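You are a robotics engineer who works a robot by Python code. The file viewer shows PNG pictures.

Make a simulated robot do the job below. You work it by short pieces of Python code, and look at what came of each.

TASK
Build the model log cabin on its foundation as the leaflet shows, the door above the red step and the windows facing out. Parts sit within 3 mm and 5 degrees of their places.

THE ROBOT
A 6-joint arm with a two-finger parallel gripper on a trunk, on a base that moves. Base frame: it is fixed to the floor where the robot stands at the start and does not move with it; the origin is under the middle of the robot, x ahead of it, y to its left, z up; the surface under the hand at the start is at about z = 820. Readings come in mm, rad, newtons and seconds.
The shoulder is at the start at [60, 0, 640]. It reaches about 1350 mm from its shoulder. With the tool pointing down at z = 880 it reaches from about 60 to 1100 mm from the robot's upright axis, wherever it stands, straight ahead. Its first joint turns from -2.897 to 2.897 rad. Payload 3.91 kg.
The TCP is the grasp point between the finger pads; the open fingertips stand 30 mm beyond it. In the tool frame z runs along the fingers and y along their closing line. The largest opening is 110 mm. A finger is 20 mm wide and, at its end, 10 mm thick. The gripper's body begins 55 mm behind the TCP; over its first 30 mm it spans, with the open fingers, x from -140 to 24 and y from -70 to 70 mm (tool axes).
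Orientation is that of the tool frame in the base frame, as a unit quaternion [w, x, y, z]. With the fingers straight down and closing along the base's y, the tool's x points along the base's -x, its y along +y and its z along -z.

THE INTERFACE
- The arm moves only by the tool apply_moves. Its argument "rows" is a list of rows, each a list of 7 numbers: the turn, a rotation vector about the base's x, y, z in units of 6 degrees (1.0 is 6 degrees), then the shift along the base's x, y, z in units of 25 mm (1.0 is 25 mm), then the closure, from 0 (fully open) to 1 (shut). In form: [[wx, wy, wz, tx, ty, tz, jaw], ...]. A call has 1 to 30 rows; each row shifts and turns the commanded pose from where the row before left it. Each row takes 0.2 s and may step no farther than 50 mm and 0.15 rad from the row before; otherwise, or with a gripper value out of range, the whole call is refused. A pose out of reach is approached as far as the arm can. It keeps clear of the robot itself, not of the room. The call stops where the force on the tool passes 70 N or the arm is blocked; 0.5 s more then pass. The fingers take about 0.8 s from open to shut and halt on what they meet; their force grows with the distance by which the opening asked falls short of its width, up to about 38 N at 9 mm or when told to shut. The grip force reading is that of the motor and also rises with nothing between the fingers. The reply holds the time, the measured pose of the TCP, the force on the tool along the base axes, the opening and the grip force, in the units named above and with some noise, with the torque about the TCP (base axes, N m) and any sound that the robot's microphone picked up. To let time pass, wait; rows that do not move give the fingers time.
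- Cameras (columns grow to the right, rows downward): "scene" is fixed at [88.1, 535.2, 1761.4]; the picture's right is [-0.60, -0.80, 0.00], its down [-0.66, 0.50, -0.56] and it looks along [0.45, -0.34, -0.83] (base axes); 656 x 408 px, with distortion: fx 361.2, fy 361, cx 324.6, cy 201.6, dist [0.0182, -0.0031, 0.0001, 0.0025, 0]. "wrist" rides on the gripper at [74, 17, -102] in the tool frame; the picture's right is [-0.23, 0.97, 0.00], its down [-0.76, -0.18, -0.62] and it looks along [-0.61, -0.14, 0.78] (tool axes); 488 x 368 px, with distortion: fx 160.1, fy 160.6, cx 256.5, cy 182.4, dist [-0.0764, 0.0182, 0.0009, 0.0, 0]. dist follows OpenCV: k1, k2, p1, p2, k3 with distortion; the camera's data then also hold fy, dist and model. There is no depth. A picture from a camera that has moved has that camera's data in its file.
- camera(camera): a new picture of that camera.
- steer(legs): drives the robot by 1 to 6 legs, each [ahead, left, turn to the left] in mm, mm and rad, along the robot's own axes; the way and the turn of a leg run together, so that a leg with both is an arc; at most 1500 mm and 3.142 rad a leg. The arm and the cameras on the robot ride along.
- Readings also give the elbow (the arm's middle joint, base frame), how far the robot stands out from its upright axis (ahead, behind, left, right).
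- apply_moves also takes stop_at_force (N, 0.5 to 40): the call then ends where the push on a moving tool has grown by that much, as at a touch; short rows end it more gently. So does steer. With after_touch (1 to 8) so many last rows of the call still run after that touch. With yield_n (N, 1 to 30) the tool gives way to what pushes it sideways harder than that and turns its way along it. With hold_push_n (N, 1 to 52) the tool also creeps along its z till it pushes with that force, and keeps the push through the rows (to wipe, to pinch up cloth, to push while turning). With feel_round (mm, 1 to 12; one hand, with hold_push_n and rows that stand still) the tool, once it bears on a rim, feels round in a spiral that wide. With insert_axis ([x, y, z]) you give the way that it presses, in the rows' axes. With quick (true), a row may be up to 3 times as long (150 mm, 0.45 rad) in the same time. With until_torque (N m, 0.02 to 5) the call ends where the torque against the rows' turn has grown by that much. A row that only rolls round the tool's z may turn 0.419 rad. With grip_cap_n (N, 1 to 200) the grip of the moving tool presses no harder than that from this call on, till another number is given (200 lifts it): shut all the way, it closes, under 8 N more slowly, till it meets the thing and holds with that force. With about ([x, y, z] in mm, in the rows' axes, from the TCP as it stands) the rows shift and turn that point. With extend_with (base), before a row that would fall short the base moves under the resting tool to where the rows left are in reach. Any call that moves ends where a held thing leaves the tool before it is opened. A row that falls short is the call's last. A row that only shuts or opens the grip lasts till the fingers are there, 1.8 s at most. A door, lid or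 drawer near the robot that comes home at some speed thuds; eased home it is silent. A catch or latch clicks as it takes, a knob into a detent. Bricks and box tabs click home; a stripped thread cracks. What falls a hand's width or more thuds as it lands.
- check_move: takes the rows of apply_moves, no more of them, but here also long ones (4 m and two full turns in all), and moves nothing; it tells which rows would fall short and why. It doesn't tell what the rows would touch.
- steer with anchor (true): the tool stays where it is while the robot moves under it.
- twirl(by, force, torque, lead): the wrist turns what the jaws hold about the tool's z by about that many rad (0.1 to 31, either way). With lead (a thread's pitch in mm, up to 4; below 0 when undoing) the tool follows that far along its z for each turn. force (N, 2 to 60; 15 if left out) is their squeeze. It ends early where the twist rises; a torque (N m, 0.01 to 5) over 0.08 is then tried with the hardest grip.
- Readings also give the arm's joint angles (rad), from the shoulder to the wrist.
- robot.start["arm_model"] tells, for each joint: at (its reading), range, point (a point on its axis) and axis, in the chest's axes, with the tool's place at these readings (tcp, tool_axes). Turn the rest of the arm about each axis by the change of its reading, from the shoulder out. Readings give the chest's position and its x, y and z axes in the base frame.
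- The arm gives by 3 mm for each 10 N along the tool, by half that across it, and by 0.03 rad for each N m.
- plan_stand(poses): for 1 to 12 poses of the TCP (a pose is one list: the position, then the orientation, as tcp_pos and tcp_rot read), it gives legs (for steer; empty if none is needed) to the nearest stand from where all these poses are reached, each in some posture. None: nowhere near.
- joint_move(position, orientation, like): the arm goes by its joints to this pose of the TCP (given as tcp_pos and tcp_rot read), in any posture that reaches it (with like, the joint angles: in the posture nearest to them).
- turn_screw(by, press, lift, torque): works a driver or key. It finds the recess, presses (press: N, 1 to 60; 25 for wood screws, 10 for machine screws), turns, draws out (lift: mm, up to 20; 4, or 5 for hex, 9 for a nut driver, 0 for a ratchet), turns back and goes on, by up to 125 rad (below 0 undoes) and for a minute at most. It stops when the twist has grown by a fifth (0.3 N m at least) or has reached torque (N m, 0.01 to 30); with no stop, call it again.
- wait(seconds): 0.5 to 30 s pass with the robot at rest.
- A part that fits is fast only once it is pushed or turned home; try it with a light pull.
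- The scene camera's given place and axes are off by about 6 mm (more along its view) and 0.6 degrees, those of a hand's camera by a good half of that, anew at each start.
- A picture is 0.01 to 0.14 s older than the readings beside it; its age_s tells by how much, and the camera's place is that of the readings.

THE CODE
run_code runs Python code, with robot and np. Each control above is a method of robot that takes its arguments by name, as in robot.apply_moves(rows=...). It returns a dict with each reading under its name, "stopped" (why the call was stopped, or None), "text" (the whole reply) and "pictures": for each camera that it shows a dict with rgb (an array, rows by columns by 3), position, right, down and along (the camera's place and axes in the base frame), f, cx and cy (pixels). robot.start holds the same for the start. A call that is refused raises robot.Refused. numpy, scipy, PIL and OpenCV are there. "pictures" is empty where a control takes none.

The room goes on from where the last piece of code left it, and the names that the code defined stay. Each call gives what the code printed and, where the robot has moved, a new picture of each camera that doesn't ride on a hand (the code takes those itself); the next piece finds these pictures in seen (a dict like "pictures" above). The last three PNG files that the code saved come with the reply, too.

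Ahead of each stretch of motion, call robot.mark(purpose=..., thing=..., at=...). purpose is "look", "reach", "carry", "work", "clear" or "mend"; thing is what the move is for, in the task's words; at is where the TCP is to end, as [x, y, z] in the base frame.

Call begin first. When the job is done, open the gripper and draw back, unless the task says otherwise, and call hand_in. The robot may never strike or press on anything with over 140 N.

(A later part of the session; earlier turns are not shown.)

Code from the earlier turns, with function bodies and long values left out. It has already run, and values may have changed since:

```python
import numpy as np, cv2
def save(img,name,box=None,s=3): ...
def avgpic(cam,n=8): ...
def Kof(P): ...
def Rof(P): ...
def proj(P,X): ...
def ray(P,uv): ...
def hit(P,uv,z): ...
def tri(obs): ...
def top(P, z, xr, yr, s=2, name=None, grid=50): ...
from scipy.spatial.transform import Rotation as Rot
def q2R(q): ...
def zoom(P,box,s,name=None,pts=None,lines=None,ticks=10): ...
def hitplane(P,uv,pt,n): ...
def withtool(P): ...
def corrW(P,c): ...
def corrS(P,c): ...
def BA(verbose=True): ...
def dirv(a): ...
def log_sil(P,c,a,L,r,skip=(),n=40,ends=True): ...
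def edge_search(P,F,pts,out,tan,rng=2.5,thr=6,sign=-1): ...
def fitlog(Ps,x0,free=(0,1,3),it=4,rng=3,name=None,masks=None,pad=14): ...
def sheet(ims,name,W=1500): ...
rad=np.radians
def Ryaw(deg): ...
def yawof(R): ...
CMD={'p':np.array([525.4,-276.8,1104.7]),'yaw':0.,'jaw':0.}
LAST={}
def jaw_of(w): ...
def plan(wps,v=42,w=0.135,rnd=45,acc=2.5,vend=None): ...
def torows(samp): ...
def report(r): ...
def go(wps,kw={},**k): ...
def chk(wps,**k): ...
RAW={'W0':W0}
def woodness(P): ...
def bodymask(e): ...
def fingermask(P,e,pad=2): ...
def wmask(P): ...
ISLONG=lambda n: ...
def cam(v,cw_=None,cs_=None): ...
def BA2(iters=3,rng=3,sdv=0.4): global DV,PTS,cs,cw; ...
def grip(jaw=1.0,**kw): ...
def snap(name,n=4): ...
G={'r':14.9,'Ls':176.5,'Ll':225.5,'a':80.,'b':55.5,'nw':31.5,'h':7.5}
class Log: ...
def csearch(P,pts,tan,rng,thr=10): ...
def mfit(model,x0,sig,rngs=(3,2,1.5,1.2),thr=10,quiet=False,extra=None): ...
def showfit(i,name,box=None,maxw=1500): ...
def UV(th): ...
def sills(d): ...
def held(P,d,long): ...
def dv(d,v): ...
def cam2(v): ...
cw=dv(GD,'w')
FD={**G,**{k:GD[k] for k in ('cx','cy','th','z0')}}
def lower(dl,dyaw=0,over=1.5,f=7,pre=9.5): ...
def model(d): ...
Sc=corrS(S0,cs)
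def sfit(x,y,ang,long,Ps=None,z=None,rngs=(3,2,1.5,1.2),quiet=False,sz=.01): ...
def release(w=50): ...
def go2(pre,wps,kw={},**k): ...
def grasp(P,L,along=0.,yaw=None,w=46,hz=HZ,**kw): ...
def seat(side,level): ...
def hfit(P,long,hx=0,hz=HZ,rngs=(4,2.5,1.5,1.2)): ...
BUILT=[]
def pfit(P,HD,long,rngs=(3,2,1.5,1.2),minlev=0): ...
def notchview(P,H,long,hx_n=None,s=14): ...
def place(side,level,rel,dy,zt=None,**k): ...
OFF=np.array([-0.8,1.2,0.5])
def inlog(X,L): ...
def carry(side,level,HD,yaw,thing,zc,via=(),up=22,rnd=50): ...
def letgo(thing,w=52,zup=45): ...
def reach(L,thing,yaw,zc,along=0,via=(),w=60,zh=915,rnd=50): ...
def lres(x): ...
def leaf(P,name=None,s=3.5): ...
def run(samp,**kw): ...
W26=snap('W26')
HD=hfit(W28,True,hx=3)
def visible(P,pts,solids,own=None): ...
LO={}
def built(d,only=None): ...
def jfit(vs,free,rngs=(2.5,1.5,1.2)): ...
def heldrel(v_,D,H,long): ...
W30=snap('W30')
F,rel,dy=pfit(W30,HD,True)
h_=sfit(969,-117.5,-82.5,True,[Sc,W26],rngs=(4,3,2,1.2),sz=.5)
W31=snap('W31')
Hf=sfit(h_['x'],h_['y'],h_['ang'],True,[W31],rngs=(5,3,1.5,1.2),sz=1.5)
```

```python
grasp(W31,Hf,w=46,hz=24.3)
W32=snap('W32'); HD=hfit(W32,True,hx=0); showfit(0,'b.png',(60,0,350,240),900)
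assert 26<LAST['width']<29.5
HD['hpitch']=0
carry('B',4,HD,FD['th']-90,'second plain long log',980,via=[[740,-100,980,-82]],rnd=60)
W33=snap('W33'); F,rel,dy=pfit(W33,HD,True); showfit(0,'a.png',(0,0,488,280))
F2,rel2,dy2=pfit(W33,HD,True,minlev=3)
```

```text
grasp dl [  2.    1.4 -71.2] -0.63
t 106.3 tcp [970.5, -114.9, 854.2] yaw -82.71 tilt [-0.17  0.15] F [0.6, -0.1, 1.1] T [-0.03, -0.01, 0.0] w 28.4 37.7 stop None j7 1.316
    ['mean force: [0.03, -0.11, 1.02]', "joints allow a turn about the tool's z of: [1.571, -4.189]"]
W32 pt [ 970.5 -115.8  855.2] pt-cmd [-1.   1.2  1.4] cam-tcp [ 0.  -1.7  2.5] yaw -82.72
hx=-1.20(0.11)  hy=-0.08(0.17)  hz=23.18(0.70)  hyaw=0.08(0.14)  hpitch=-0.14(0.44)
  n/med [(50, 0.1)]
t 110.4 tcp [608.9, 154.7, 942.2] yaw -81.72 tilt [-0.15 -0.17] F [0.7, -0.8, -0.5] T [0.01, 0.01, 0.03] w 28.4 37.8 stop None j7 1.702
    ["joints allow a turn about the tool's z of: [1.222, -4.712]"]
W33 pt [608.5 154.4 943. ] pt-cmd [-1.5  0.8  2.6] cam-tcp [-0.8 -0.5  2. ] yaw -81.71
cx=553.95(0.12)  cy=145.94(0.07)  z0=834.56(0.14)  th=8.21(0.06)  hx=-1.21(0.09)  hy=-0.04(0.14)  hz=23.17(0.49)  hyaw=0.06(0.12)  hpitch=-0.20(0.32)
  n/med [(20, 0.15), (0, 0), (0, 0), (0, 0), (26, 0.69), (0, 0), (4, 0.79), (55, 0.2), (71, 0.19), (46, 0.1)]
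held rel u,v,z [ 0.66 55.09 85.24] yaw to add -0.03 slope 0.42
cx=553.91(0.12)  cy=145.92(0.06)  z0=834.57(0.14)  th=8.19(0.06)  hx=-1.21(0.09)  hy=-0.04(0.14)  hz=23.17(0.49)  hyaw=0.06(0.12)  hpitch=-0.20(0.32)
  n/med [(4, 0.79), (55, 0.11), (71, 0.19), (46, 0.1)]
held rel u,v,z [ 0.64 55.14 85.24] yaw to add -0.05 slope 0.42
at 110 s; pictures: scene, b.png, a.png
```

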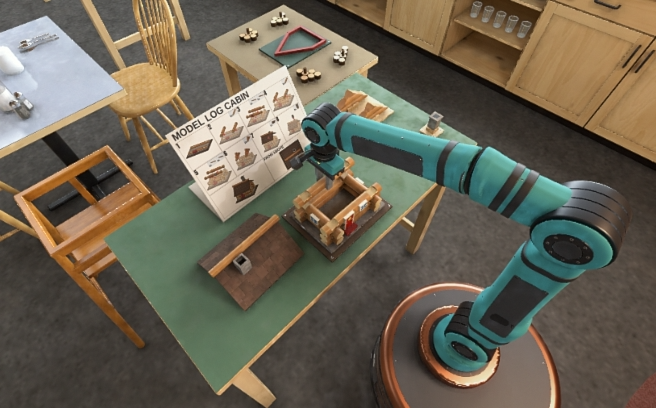

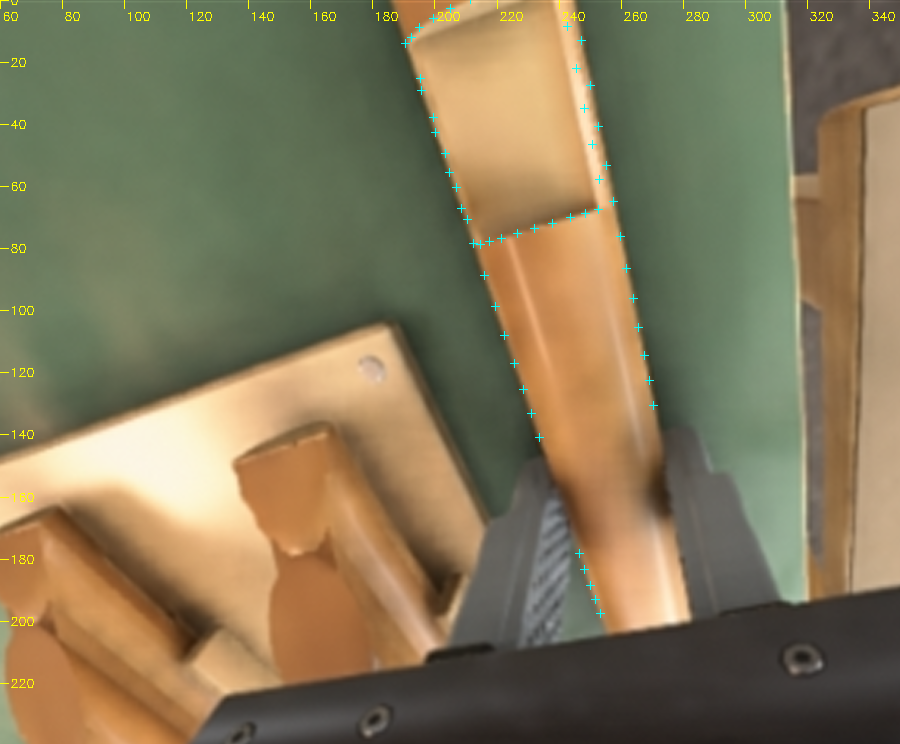

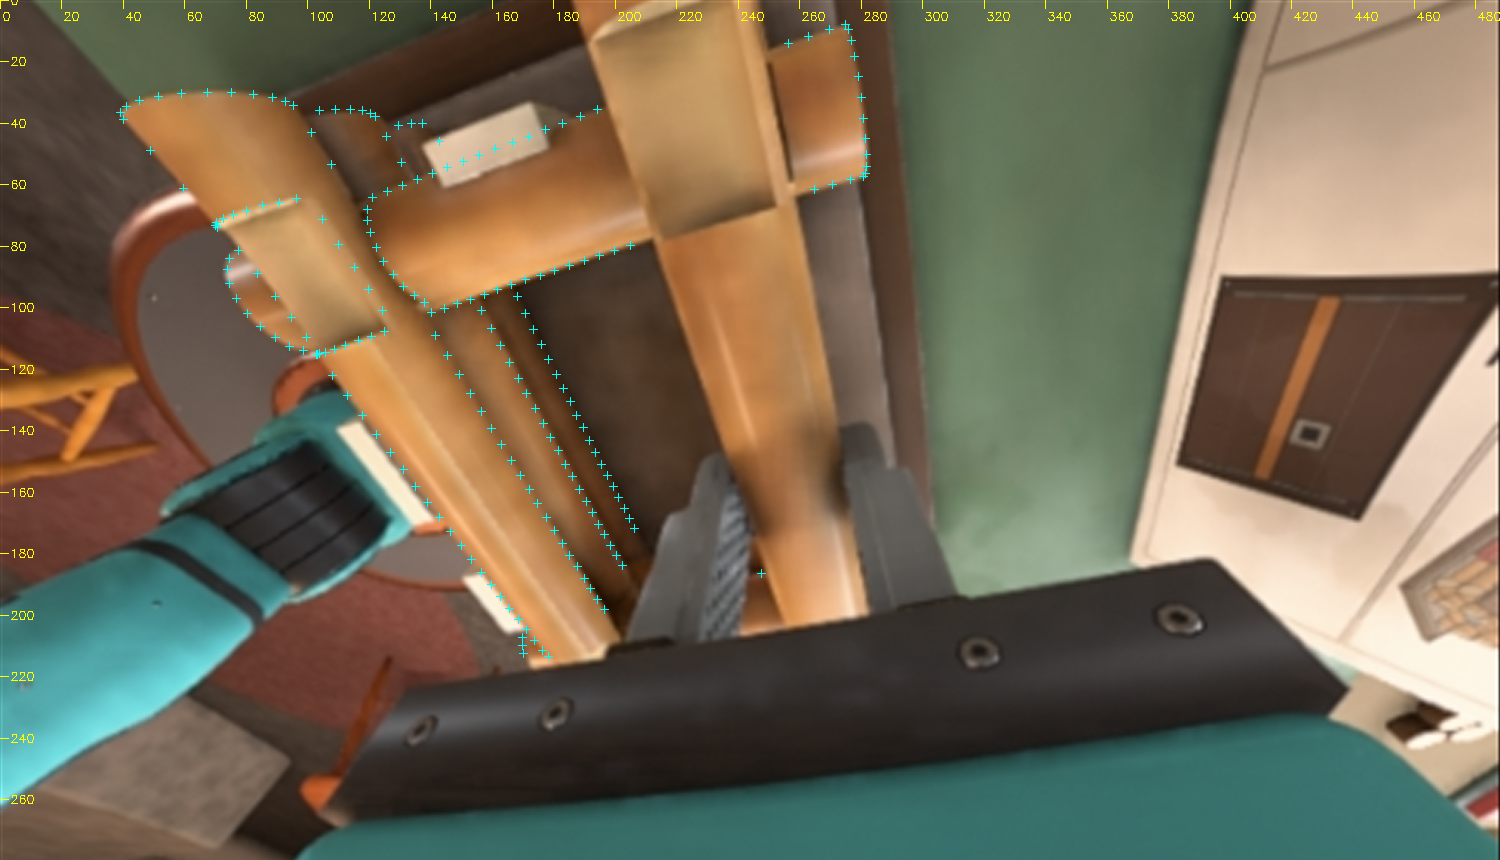

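```python
place('B',4,rel+[-0.3,0.1,0],dy-0.1,over=1.0,f=7,pre=11)
W34=snap('W34'); F,rel,dy=pfit(W34,HD,True); showfit(0,'a.png',(0,0,488,240))
zoom(cam2('W32'),(30,100,230,240),7,'b.png')
```

```text
aim cmd [609.7 154.  915.1]
t 112.3 tcp [608.3, 155.5, 918.1] yaw -81.81 tilt [-0.16 -0.01] F [1.4, -1.1, 6.0] T [0.1, 0.03, 0.01] w 28.4 38.3 stop None j7 1.703
    ["joints allow a turn about the tool's z of: [1.222, -4.712]"]
W34 pt [607.9 155.1 918.4] pt-cmd [-1.8  1.1  4.3] cam-tcp [-0.7 -0.9  1.2] yaw -81.77
cx=553.79(0.13)  cy=145.49(0.08)  z0=834.91(0.11)  th=8.62(0.07)  hx=-1.20(0.09)  hy=-0.03(0.13)  hz=23.10(0.48)  hyaw=0.10(0.11)  hpitch=-0.19(0.32)
  n/med [(15, 0.3), (0, 0), (1, 0.1), (0, 0), (25, 0.41), (0, 0), (2, 0.2), (55, 0.28), (64, 0.2), (50, 0.12)]
held rel u,v,z [-0.14 54.89 60.43] yaw to add 0.49 slope 0.22
at 112 s; pictures: scene, a.png, b.png
```

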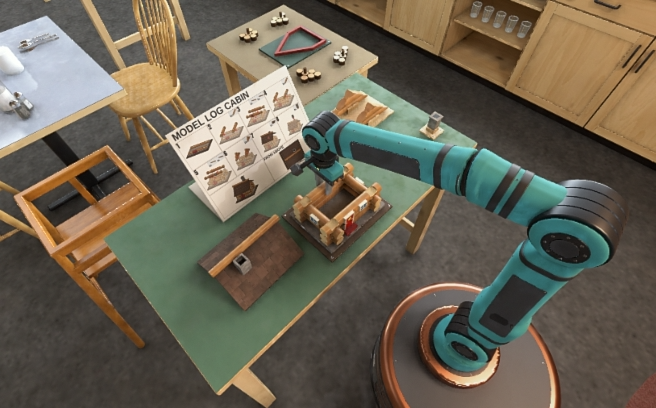

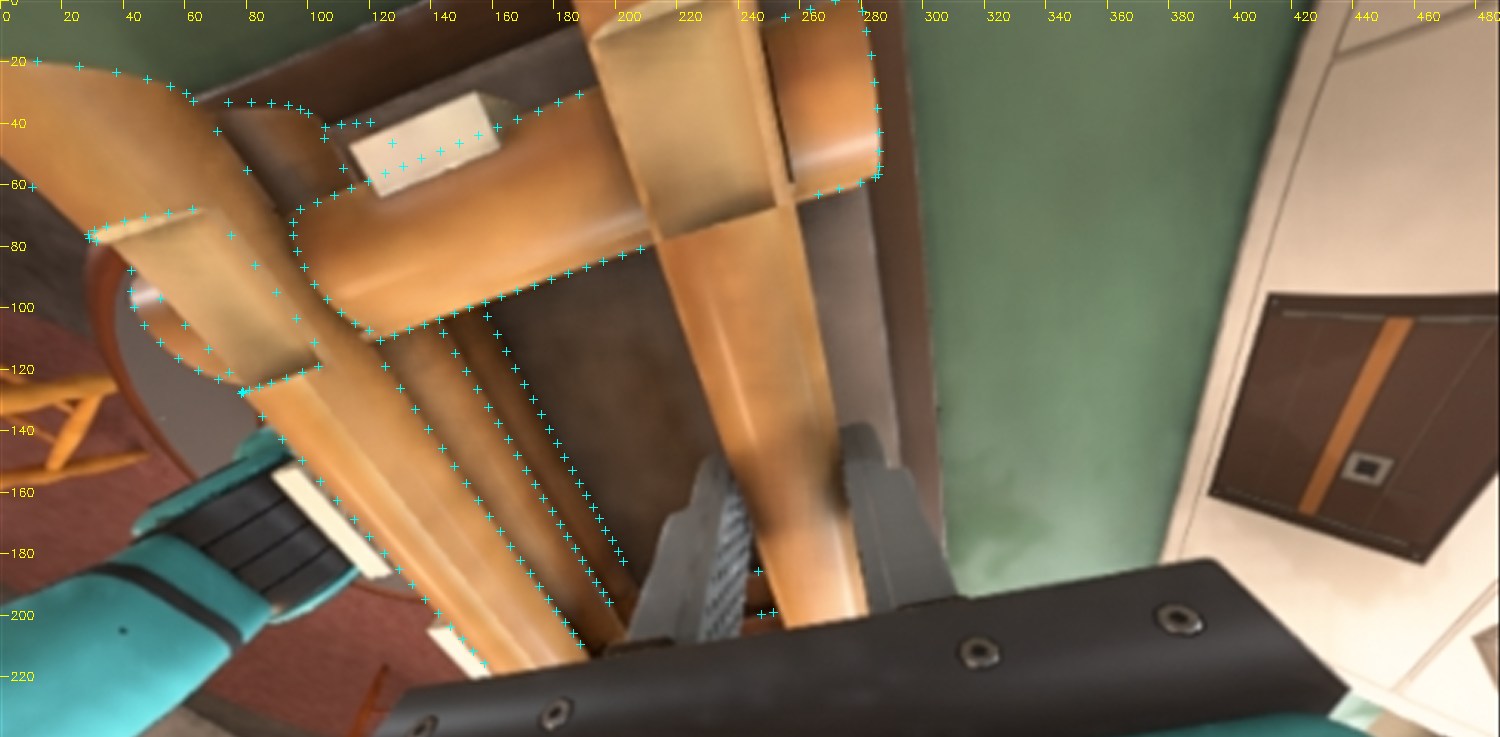

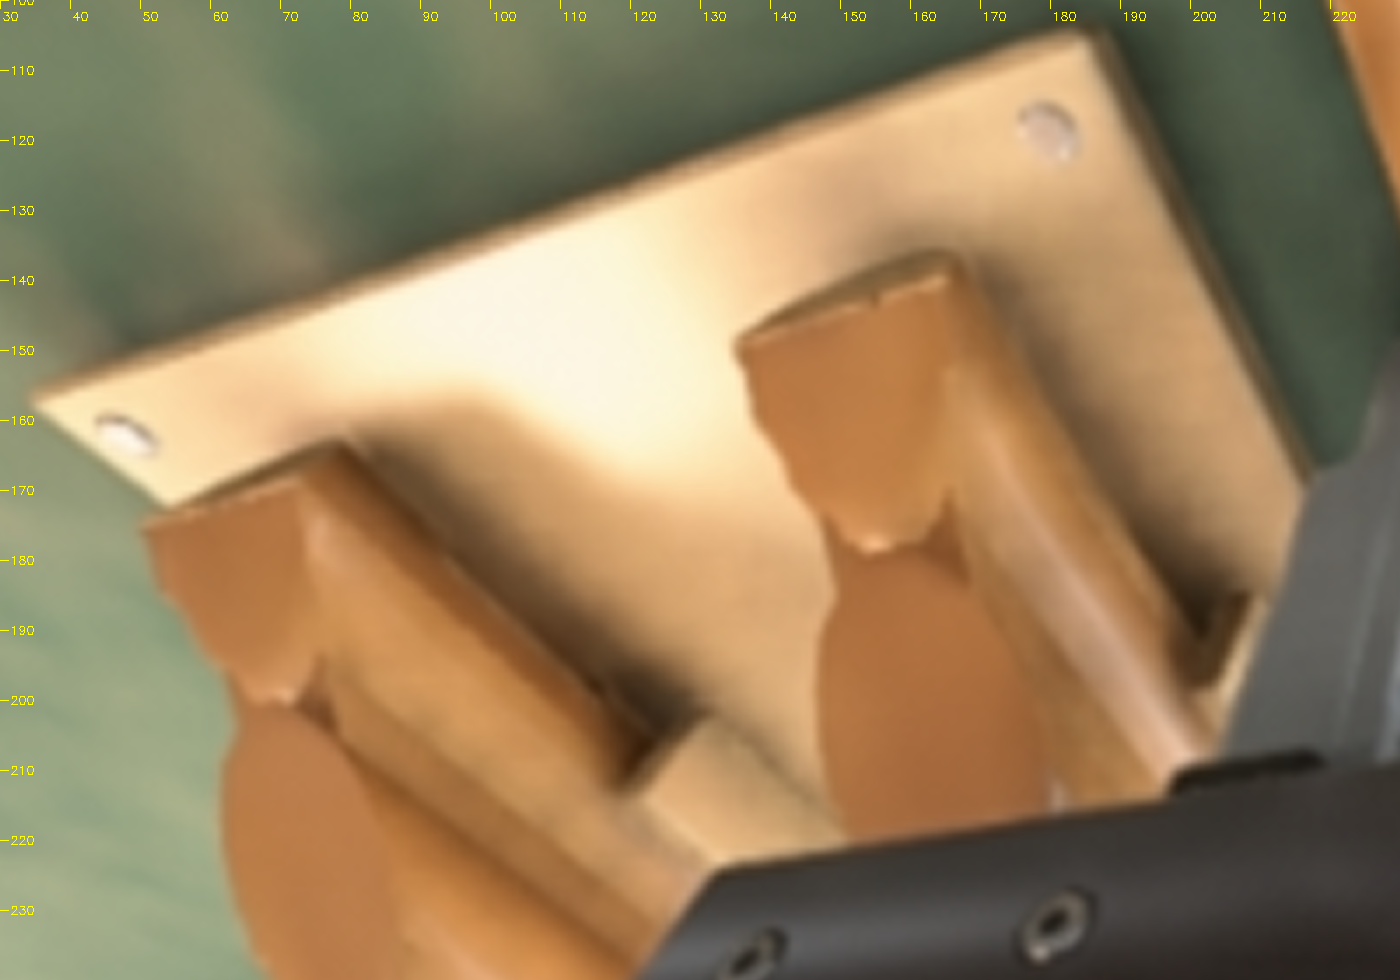

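```python
LO.update(B4u=0,B4v=0,B4a=-.3)
G.update(za=62.,k=0.70,gs=30.)
class Gable:
    def __init__(s,c,ax,g=None,up=(0,0,1)):
        g={**G,**(g or {})}; s.c=np.array(c,float); s.ax=dirv(ax) if np.isscalar(ax) else np.array(ax,float)
        s.sd=np.cross(up,s.ax); s.sd/=np.linalg.norm(s.sd); s.up=np.cross(s.ax,s.sd); s.M=np.array([s.ax,s.sd,s.up])
        s.L=g['Ls']; s.r=g['r']; s.za=g['za']; s.k=g['k']; s.gs=g['gs']
    def sdf(s,X):
        q=(X-s.c)@s.M.T
        d=np.min([np.hypot(q[...,1],q[...,2]-i*s.gs)-s.r for i in range(3)],0)
        return np.maximum(np.maximum(d,np.abs(q[...,0])-s.L/2),(q[...,2]-s.za+s.k*np.abs(q[...,0]))/np.hypot(1,s.k))
    def edges(s,P):
        p=[];t=[];k=[]; w0=s.M@(P['position']-s.c)
        for i in range(3):
            w=w0-[0,0,i*s.gs]; D=np.hypot(w[1],w[2]); t0=np.arctan2(w[1],w[2]); da=np.arccos(s.r/D)
            for sg in (1,-1):
                th=t0+sg*da; z=i*s.gs+s.r*np.cos(th); xm=min(s.L/2,(s.za-z)/s.k)
                for f in np.linspace(-.93,.93,(20,10,2)[i]):
                    p.append([f*xm,s.r*np.sin(th),z]); t.append([1,0,0]); k.append(0 if (i==0 and (z>-6 or abs(abs(f*xm)-55)>17)) else -1)
                for th in np.linspace(-np.pi,np.pi,28,endpoint=False):
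                    z=i*s.gs+s.r*np.cos(th); x=(s.za-z)/s.k
                    good=(1<x<s.L/2-1) and (abs(np.sin(th))>.55)
                    p.append([sg*x,s.r*np.sin(th),z]); t.append([sg*np.sin(th)/s.k,np.cos(th),-np.sin(th)]); k.append(2 if good else -1)
        zt=s.za-s.k*s.L/2
        for y in np.linspace(-11,11,9):
            for sg in (1,-1): p.append([sg*s.L/2,y,zt]); t.append([0,1,0]); k.append(1)
            p.append([0,y,s.za]); t.append([0,1,0]); k.append(1)
        t=np.array(t,float); t/=np.linalg.norm(t,axis=1,keepdims=True)
        return np.array(p)@s.M+s.c,t@s.M,np.array(k)
def gab(d,n):
    a=rad(d[n+'ang']); return Gable([d[n+'x'],d[n+'y'],d['gz']],a,d,up=Rot.from_rotvec(dirv(a)*rad(d[n+'lean'])).apply([0,0,1]))
vs=['W1','W18','W31','W32']
def model(d): return [(corrW(RAW[v_],cw+dv(d,v_)),[gab(d,'N'),gab(d,'M')],[]) for v_ in vs]
d0=dict(Nx=801.4,Ny=-191.6,Nang=-82,Nlean=0,Mx=899,My=-178,Mang=-82,Mlean=0,gz=838.5,za=62.5,k=.72,gs=30)
sig=dict(Nx=3,Ny=3,Nang=2,Nlean=2,Mx=3,My=3,Mang=2,Mlean=2,gz=1.5,za=3,k=.05,gs=.2)
for v_ in vs:
    for k in 'xyz': d0[v_+k]=0; sig[v_+k]=.7
GB=mfit(model,d0,sig,rngs=(3.5,2.5,1.5,1.2),thr=7)
showfit(1,'a.png',(0,50,210,240),1300); showfit(2,'b.png',(90,95,240,230),1000); showfit(3,'c.png',(30,120,230,240),1200)
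```

```text
Nx=802.84(0.49)  Ny=-191.04(0.36)  Nang=-81.00(0.19)  Nlean=0.34(0.24)  Mx=901.48(0.49)  My=-176.39(0.37)  Mang=-81.20(0.21)  Mlean=0.40(0.31)  gz=838.73(0.41)  za=62.20(0.21)  k=0.71(0.00)  gs=30.14(0.14)  W1x=-0.90(0.38)  W1y=0.49(0.61)  W1z=-0.13(0.42)  W18x=0.04(0.38)  W18y=0.29(0.50)  W18z=-0.45(0.40)  W31x=-0.33(0.37)  W31y=-0.20(0.47)  W31z=0.57(0.44)  W32x=-0.85(0.37)  W32y=0.43(0.51)  W32z=0.07(0.44)
  n/med [(58, 0.28), (39, 0.25), (80, 0.2), (91, 0.28), (59, 0.4), (41, 0.42), (28, 0.35), (23, 0.6)]
at 112 s; pictures: a.png, b.png, c.png
```

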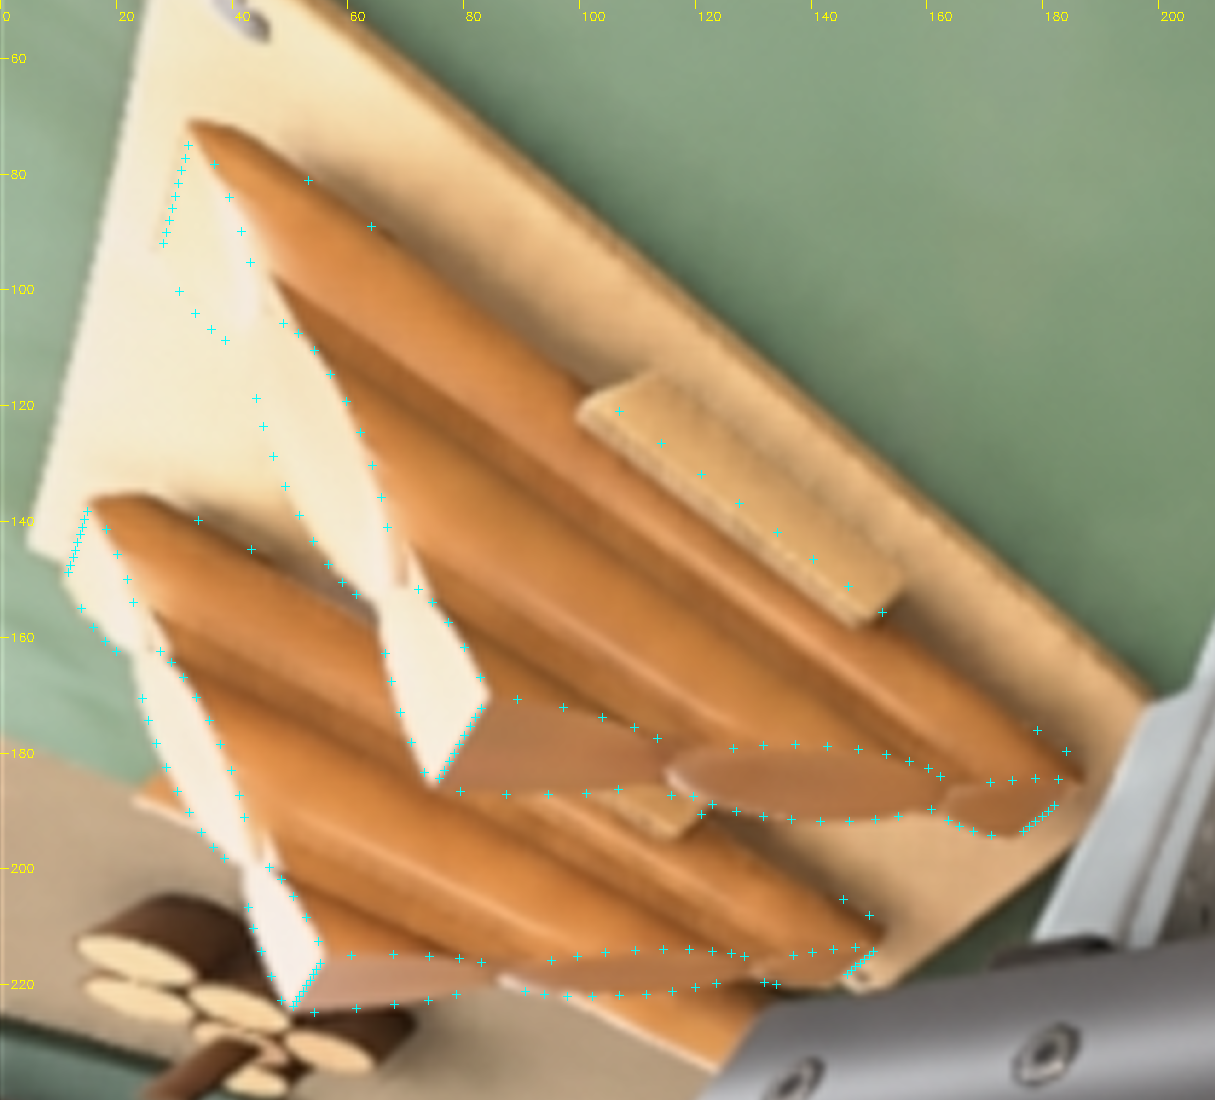

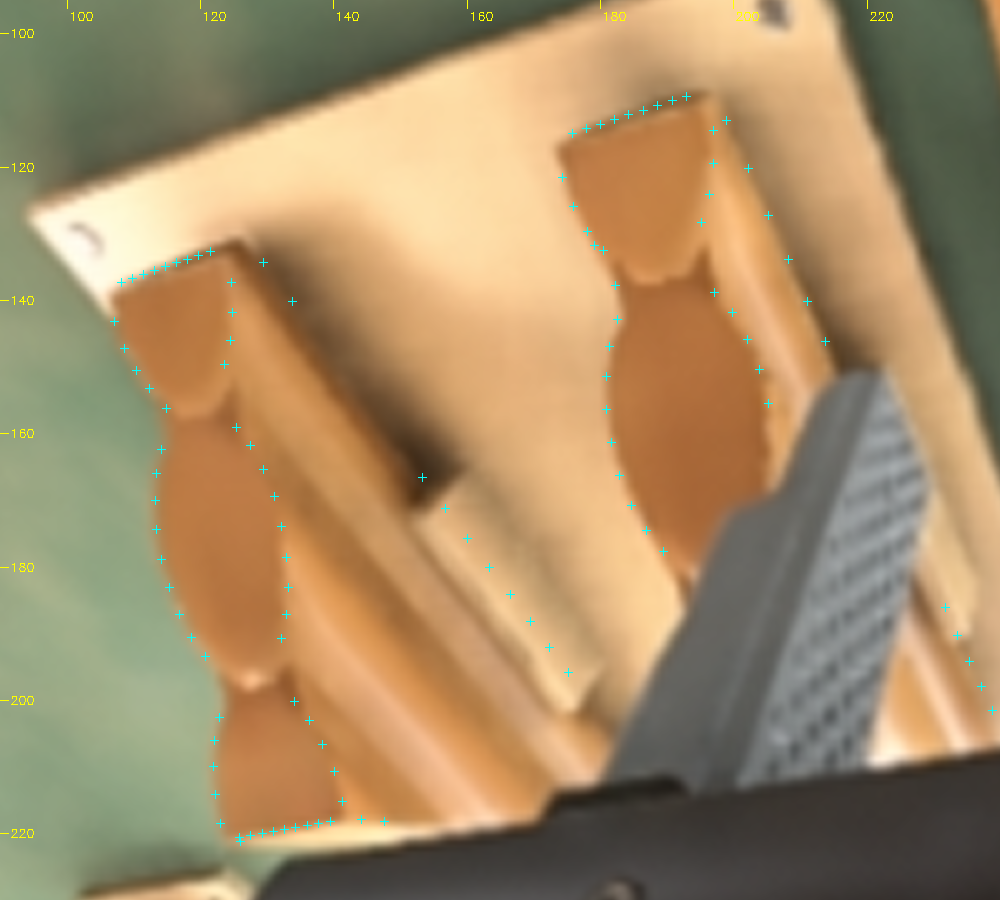

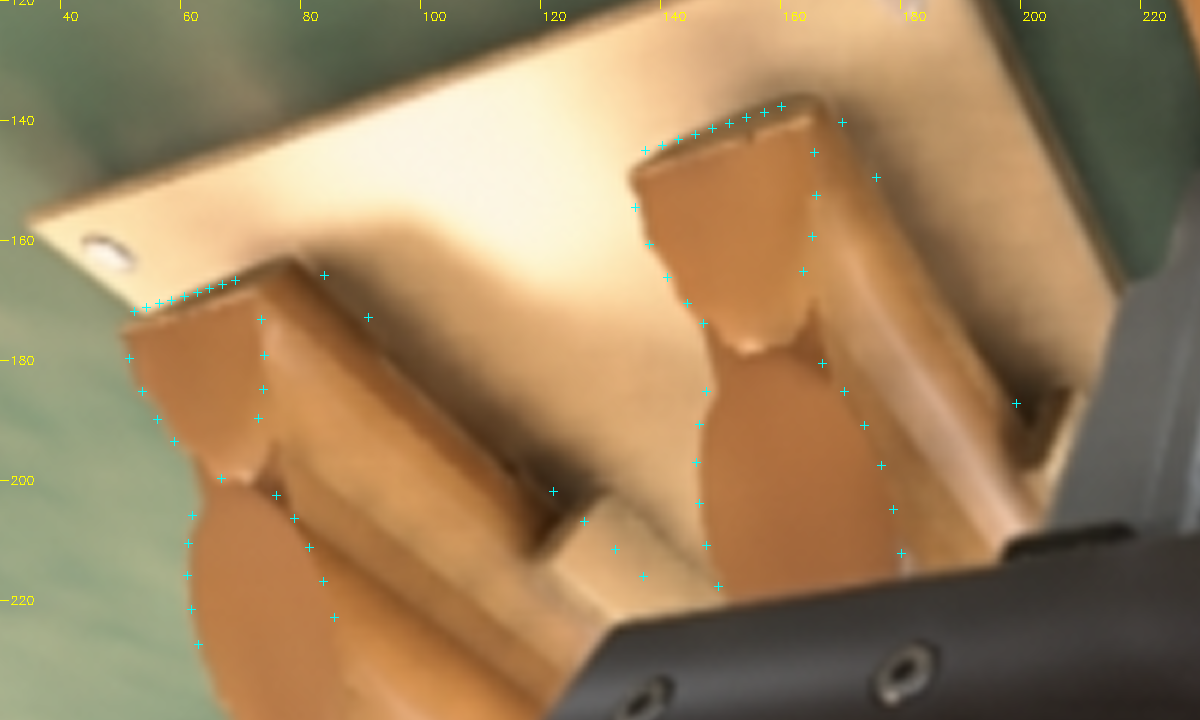

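```python
G.update(za=62.2,k=.71,gs=30.)
letgo('second plain long log'); BUILT.append(('B',4))
p=CMD['p']; n_=np.array([802.3,-191.2,0])-OFF
robot.mark(purpose='reach',thing='gable',at=[802.3,-191.2,892])
go([[p[0],p[1],985],[n_[0],n_[1],985,-81.2,jaw_of(58)],[n_[0],n_[1],950,-81.2,jaw_of(58)]],rnd=50)
W35=snap('W35',6)
def gfit(Ps,d0,n,extra={},rngs=(3.5,2.5,1.5,1.2)):
    sig={n+'x':3,n+'y':3,n+'ang':2,n+'lean':.7,'gz':1,**extra}
    return mfit(lambda d:[(P,[gab(d,n)],[]) for P in Ps],d0,sig,rngs=rngs,thr=7)
g0={k:GB[k] for k in ('Nx','Ny','Nang','Nlean','Mx','My','Mang','Mlean','gz','za','k','gs')}; g0['Ls']=176.3
Nf=gfit([W35],g0,'N',dict(Ls=3,k=.03,za=1.5)); showfit(0,'a.png',(170,10,330,215),1000); zoom(W35,(0,0,488,260),3,'b.png',ticks=20)
```

```text
t 113.8 tcp [608.2, 155.6, 917.9] yaw -81.97 tilt [-0.25  0.06] F [0.2, -0.4, -0.1] T [0.01, -0.02, -0.01] w 52.2 0.1 stop None j7 1.705
    ['mean force: [0.02, 0.18, 0.64]', "joints allow a turn about the tool's z of: [1.222, -4.712]"]
t 117.1 tcp [803.1, -193.4, 951.5] yaw -81.24 tilt [0.24 0.1 ] F [-0.4, -0.2, 0.2] T [0.0, 0.0, -0.01] w 57.5 0.0 stop None j7 1.162
    ["joints allow a turn about the tool's z of: [1.745, -4.014]"]
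W35 pt [ 802.8 -192.9  951.8] pt-cmd [-0.3 -0.5  1.8] cam-tcp [-0.6  1.1  1. ] yaw -81.26
Nx=802.66(0.21)  Ny=-192.39(0.32)  Nang=-81.76(0.15)  Nlean=-0.01(0.29)  gz=838.59(0.79)  Ls=175.91(0.88)  k=0.70(0.01)  za=62.09(0.29)
  n/med [(93, 0.2)]
at 117 s; pictures: scene, a.png, b.png
```

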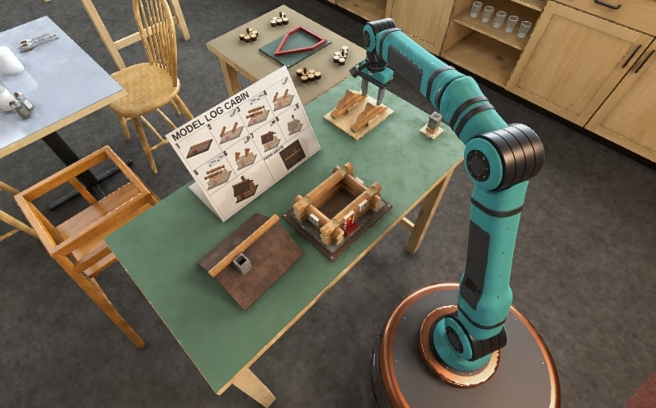

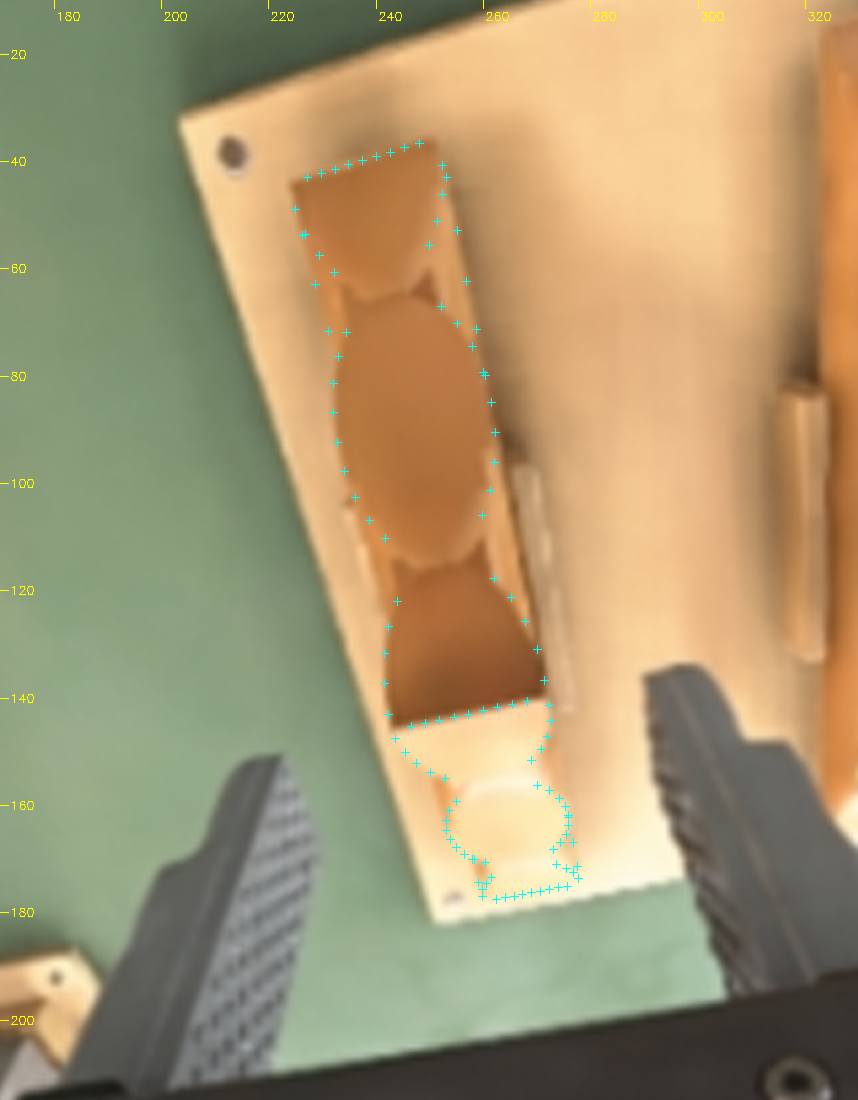

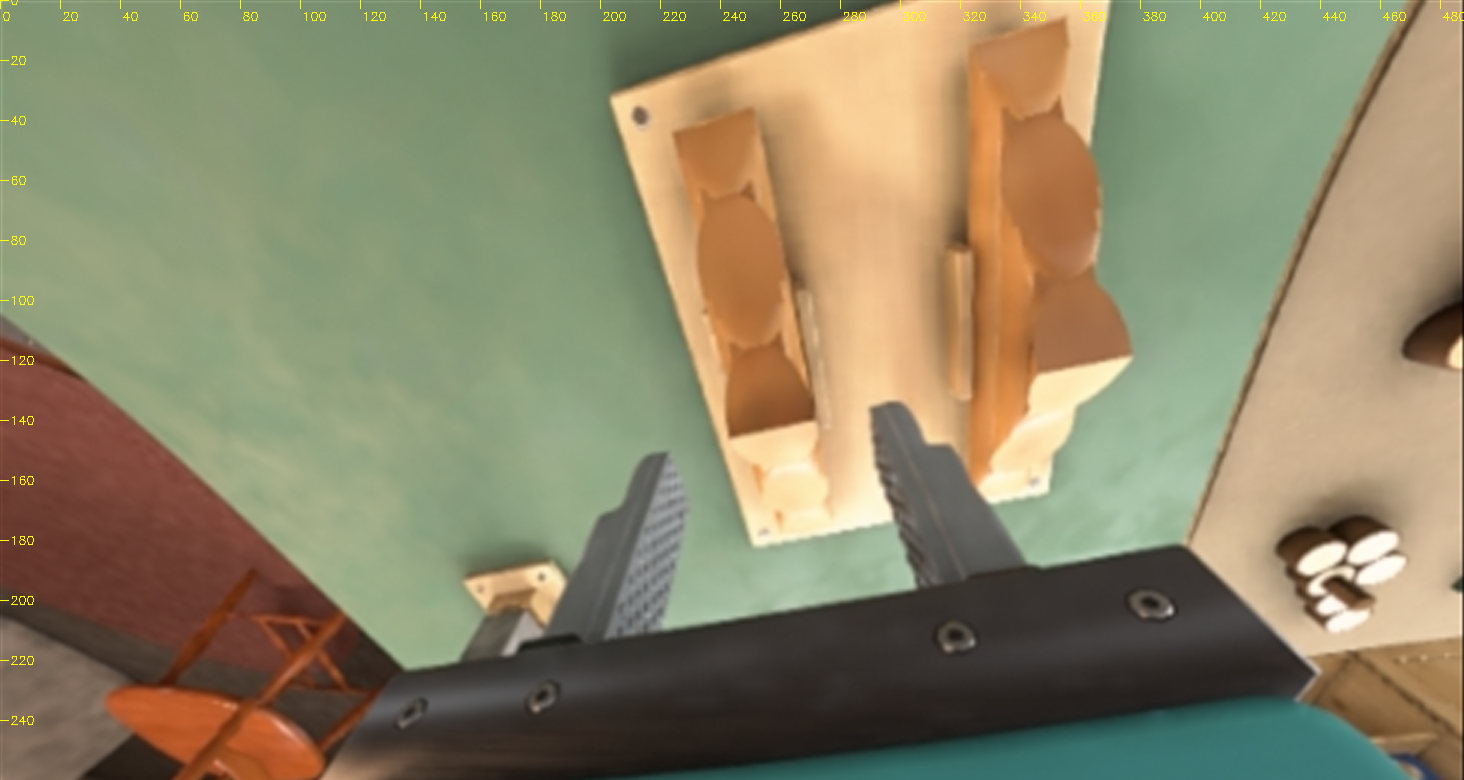

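```python
G.update(za=62.1,k=.70)
L=dict(x=Nf['Nx'],y=Nf['Ny'],z=Nf['gz'],ang=(Nf['Nang']-81.3)/2)
grasp(W35,L,w=46,hz=52)
W36=snap('W36')
def heldg(P,d):
    R=P['Rt']@Rot.from_euler('xyz',[d.get('hroll',0),d.get('hpitch',0),d.get('hyaw',0)],degrees=True).as_matrix()
    return Gable(P['pt']+P['Rt']@[d['hx'],d['hy'],d['hz']],-R[:,0],d,up=-R[:,2])
def hgfit(P,H=None,rngs=(4,2.5,1.5,1.2)):
    H=H or dict(hx=0,hy=0,hz=52,hyaw=.1,hpitch=0,hroll=0)
    return mfit(lambda d:[(P,[heldg(P,d)],[])],H,dict(hx=3,hy=.4,hz=1.5,hyaw=.3,hpitch=.7,hroll=.5),rngs=rngs,thr=7)
HG=hgfit(W36); showfit(0,'a.png',(150,0,350,220),1000)
```

```text
grasp dl [ -0.2   0.5 -61.2] -0.27
t 119.9 tcp [802.8, -190.7, 890.4] yaw -81.08 tilt [-0.03  0.32] F [0.5, -0.1, -0.6] T [-0.04, 0.02, 0.0] w 26.4 37.7 stop None j7 1.162
    ['mean force: [-0.11, -0.09, -0.01]', "joints allow a turn about the tool's z of: [1.745, -4.189]"]
W36 pt [ 802.9 -191.2  891.3] pt-cmd [-0.   0.7  2.4] cam-tcp [ 0.3 -1.1  2.2] yaw -81.19
hx=-0.69(0.10)  hy=0.02(0.20)  hz=52.43(0.31)  hyaw=0.35(0.16)  hpitch=0.24(0.24)  hroll=-0.32(0.29)
  n/med [(57, 0.1)]
at 120 s; pictures: scene, a.png
```

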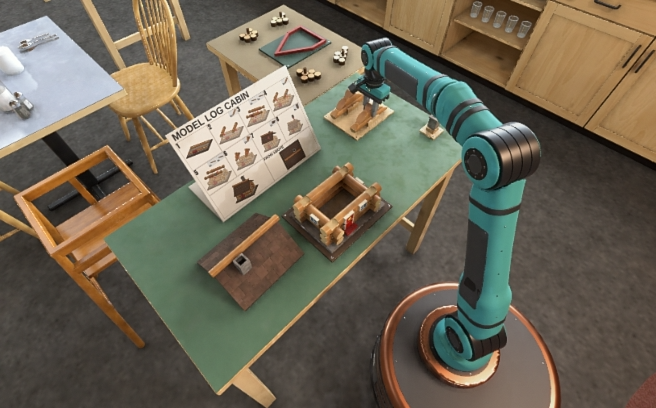

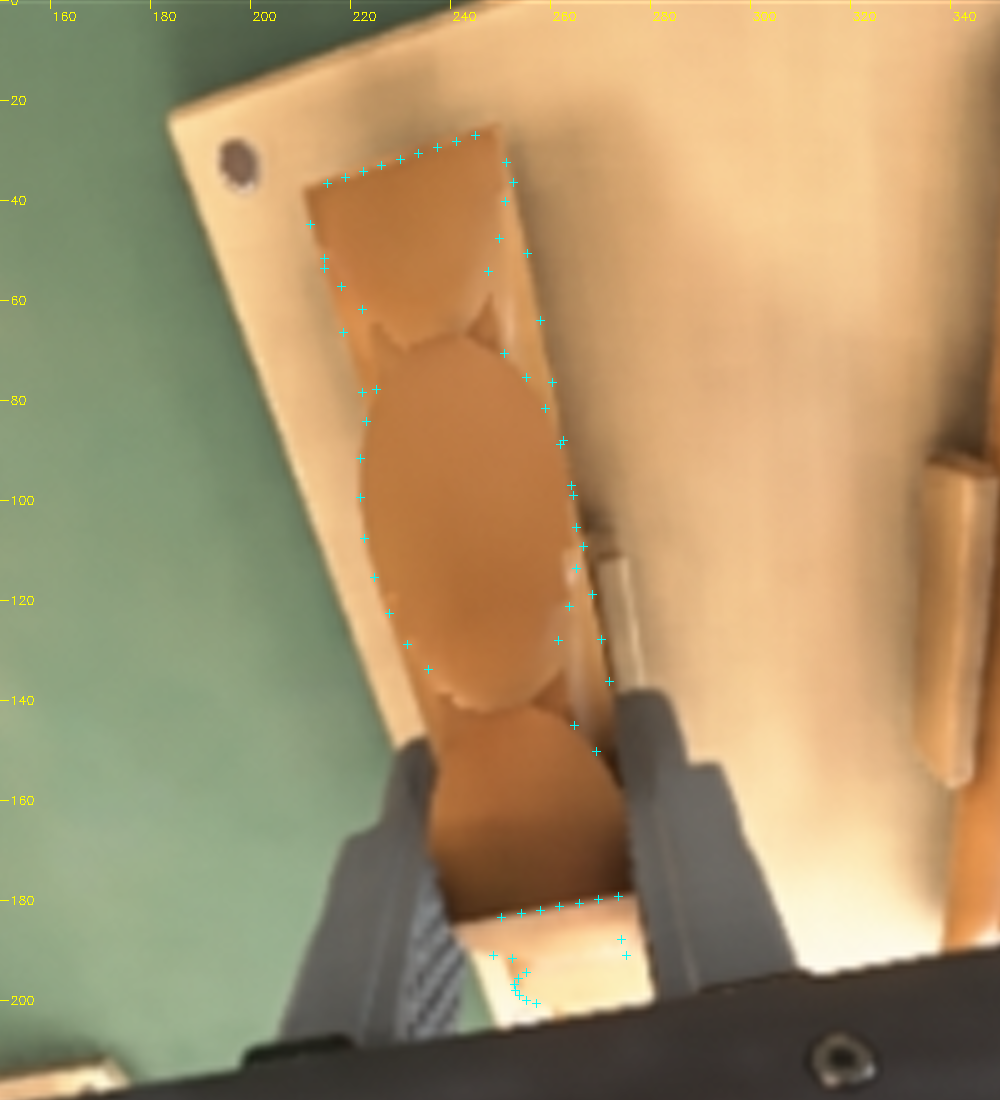

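```python
HG['hpitch']=0.1
carry('L',5,HG,FD['th'],'gable',1020,via=[[570,150,1022,FD['th']-5]],rnd=55)
W37=snap('W37',6)
def pgfit(P,HG,rngs=(3,2,1.5,1.2),minlev=0):
    H=hgfit(P,HG,rngs=(2.5,1.5,1.2)); h=heldg(P,H)
    def model(d):
        al=sills(d)+built(d); lv=[0,0]+[b[1] for b in BUILT]
        return [(P,[l for l,k in zip(al,lv) if k>=minlev],[h]+[l for l,k in zip(al,lv) if k<minlev]+EXTRA(d))]
    F=mfit(model,FD,dict(cx=1.5,cy=1.5,z0=.8,th=.2),rngs=rngs)
    u_,v_=UV(F['th']); rel=np.array([u_,v_,[0,0,1]])@(h.c-[F['cx'],F['cy'],F['z0']])
    dy=(F['th']-np.degrees(np.arctan2(h.ax[1],h.ax[0]))+45)%90-45
    mfit.pts[0]=(P,np.vstack([mfit.pts[0][1],proj(P,h.edges(P)[0])[(h.edges(P)[2]>0)&visible(P,h.edges(P)[0],[h])]]))
    print('held rel u,v,z',rel.round(2),'yaw to add',round(dy,2),'up',np.degrees(h.up[:2]).round(2)); return F,H,rel,dy
EXTRA=lambda d:[]
F,HG2,rel,dy=pgfit(W37,HG,minlev=3); showfit(0,'a.png',(0,0,400,240))
```

```text
t 124.7 tcp [543.5, 227.1, 985.0] yaw 8.26 tilt [-0.23 -0.02] F [-0.1, 0.1, -1.9] T [0.03, 0.0, -0.02] w 26.4 37.7 stop None j7 0.293
    ["joints allow a turn about the tool's z of: [2.618, -3.142]"]
W37 pt [543.  227.  986.2] pt-cmd [-0.4  3.5  1.6] cam-tcp [-1.  -0.2  2.9] yaw 8.43
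hx=-0.21(0.08)  hy=-0.04(0.21)  hz=51.58(0.32)  hyaw=0.32(0.16)  hpitch=0.32(0.25)  hroll=-0.23(0.28)
  n/med [(58, 0.19)]
cx=553.83(0.11)  cy=146.37(0.13)  z0=834.45(0.16)  th=8.36(0.06)
  n/med [(59, 0.5), (0, 0), (94, 0.19), (60, 0.29)]
held rel u,v,z [-81.25   1.1  100.15] yaw to add 0.25 up [ 0.47 -0.08]
at 125 s; pictures: scene, a.png
```

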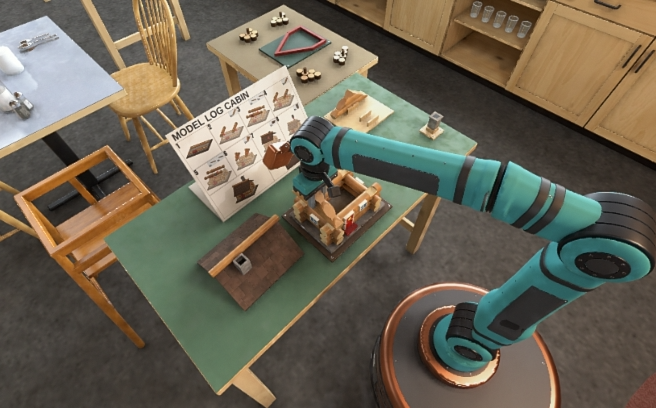

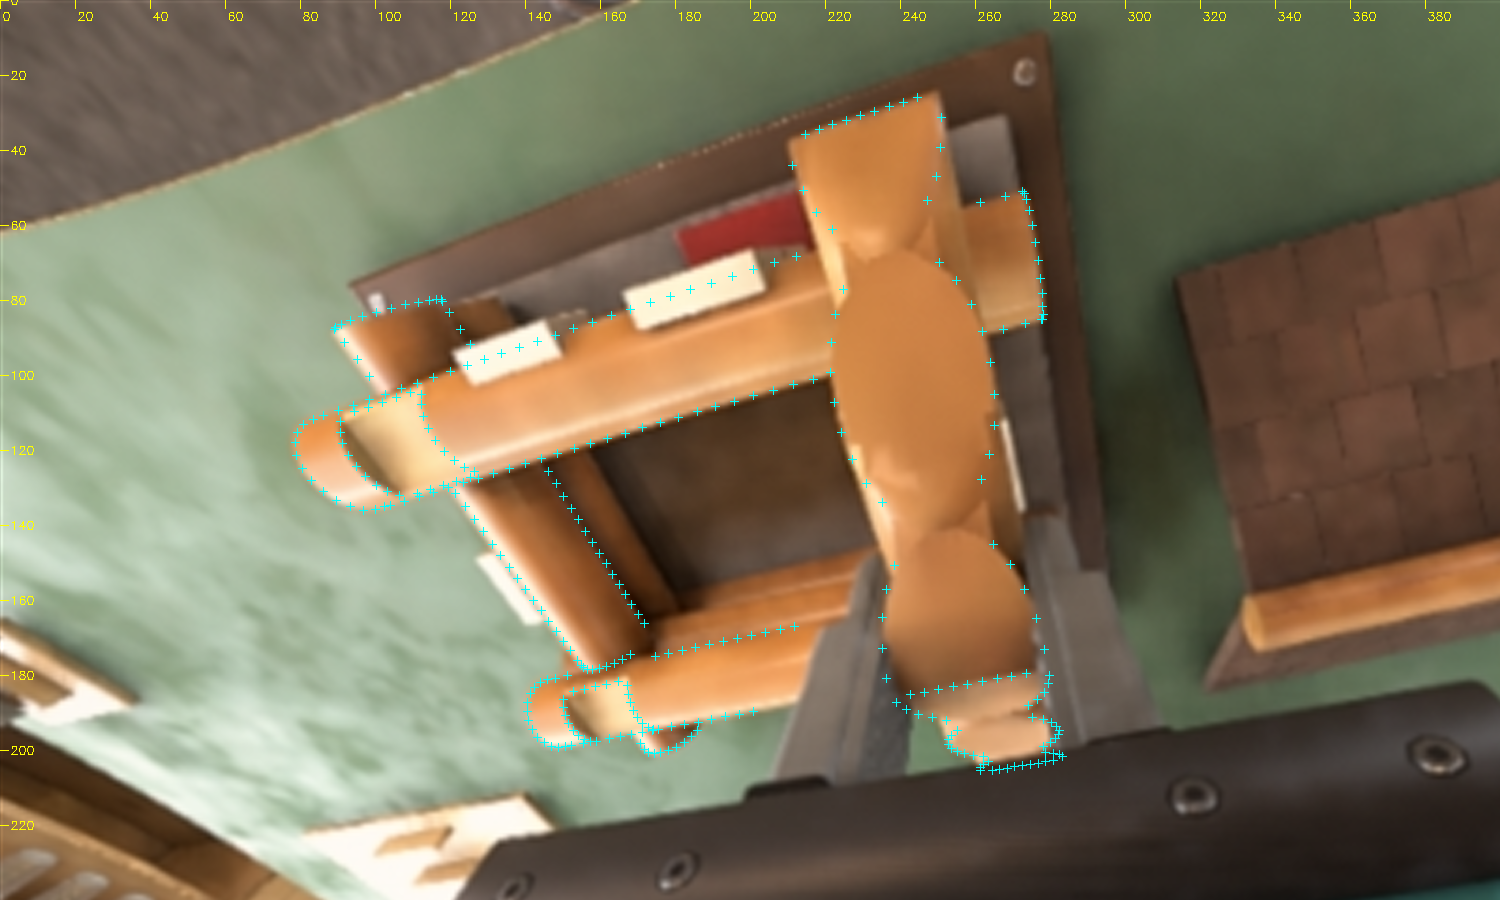

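```python
place('L',5,rel+[-0.2,0.3,-0.4],dy-0.1,over=1.0,f=7,pre=11)
W38=snap('W38',6); F,HG2,rel,dy=pgfit(W38,HG,minlev=3); showfit(0,'a.png',(0,0,400,240))
```

```text
aim cmd [542.2 221.9 959.9]
t 126.7 tcp [541.8, 223.6, 960.1] yaw 8.38 tilt [-0.11 -0.12] F [1.6, -0.4, 1.0] T [-0.01, -0.02, -0.01] w 26.4 37.8 stop None j7 0.29
    ["joints allow a turn about the tool's z of: [2.618, -3.142]"]
W38 pt [541.5 223.8 960.2] pt-cmd [-0.8  1.9  1.3] cam-tcp [-0.7  0.4  0.6] yaw 8.41
hx=-0.19(0.08)  hy=-0.08(0.20)  hz=51.55(0.32)  hyaw=0.34(0.16)  hpitch=0.31(0.24)  hroll=-0.11(0.27)
  n/med [(59, 0.18)]
cx=554.38(0.12)  cy=146.04(0.12)  z0=833.99(0.13)  th=8.40(0.07)
  n/med [(52, 0.51), (0, 0), (90, 0.18), (55, 0.35)]
held rel u,v,z [-78.68  -1.21  74.62] yaw to add 0.33 up [ 0.3  -0.01]
at 127 s; pictures: scene, a.png
```

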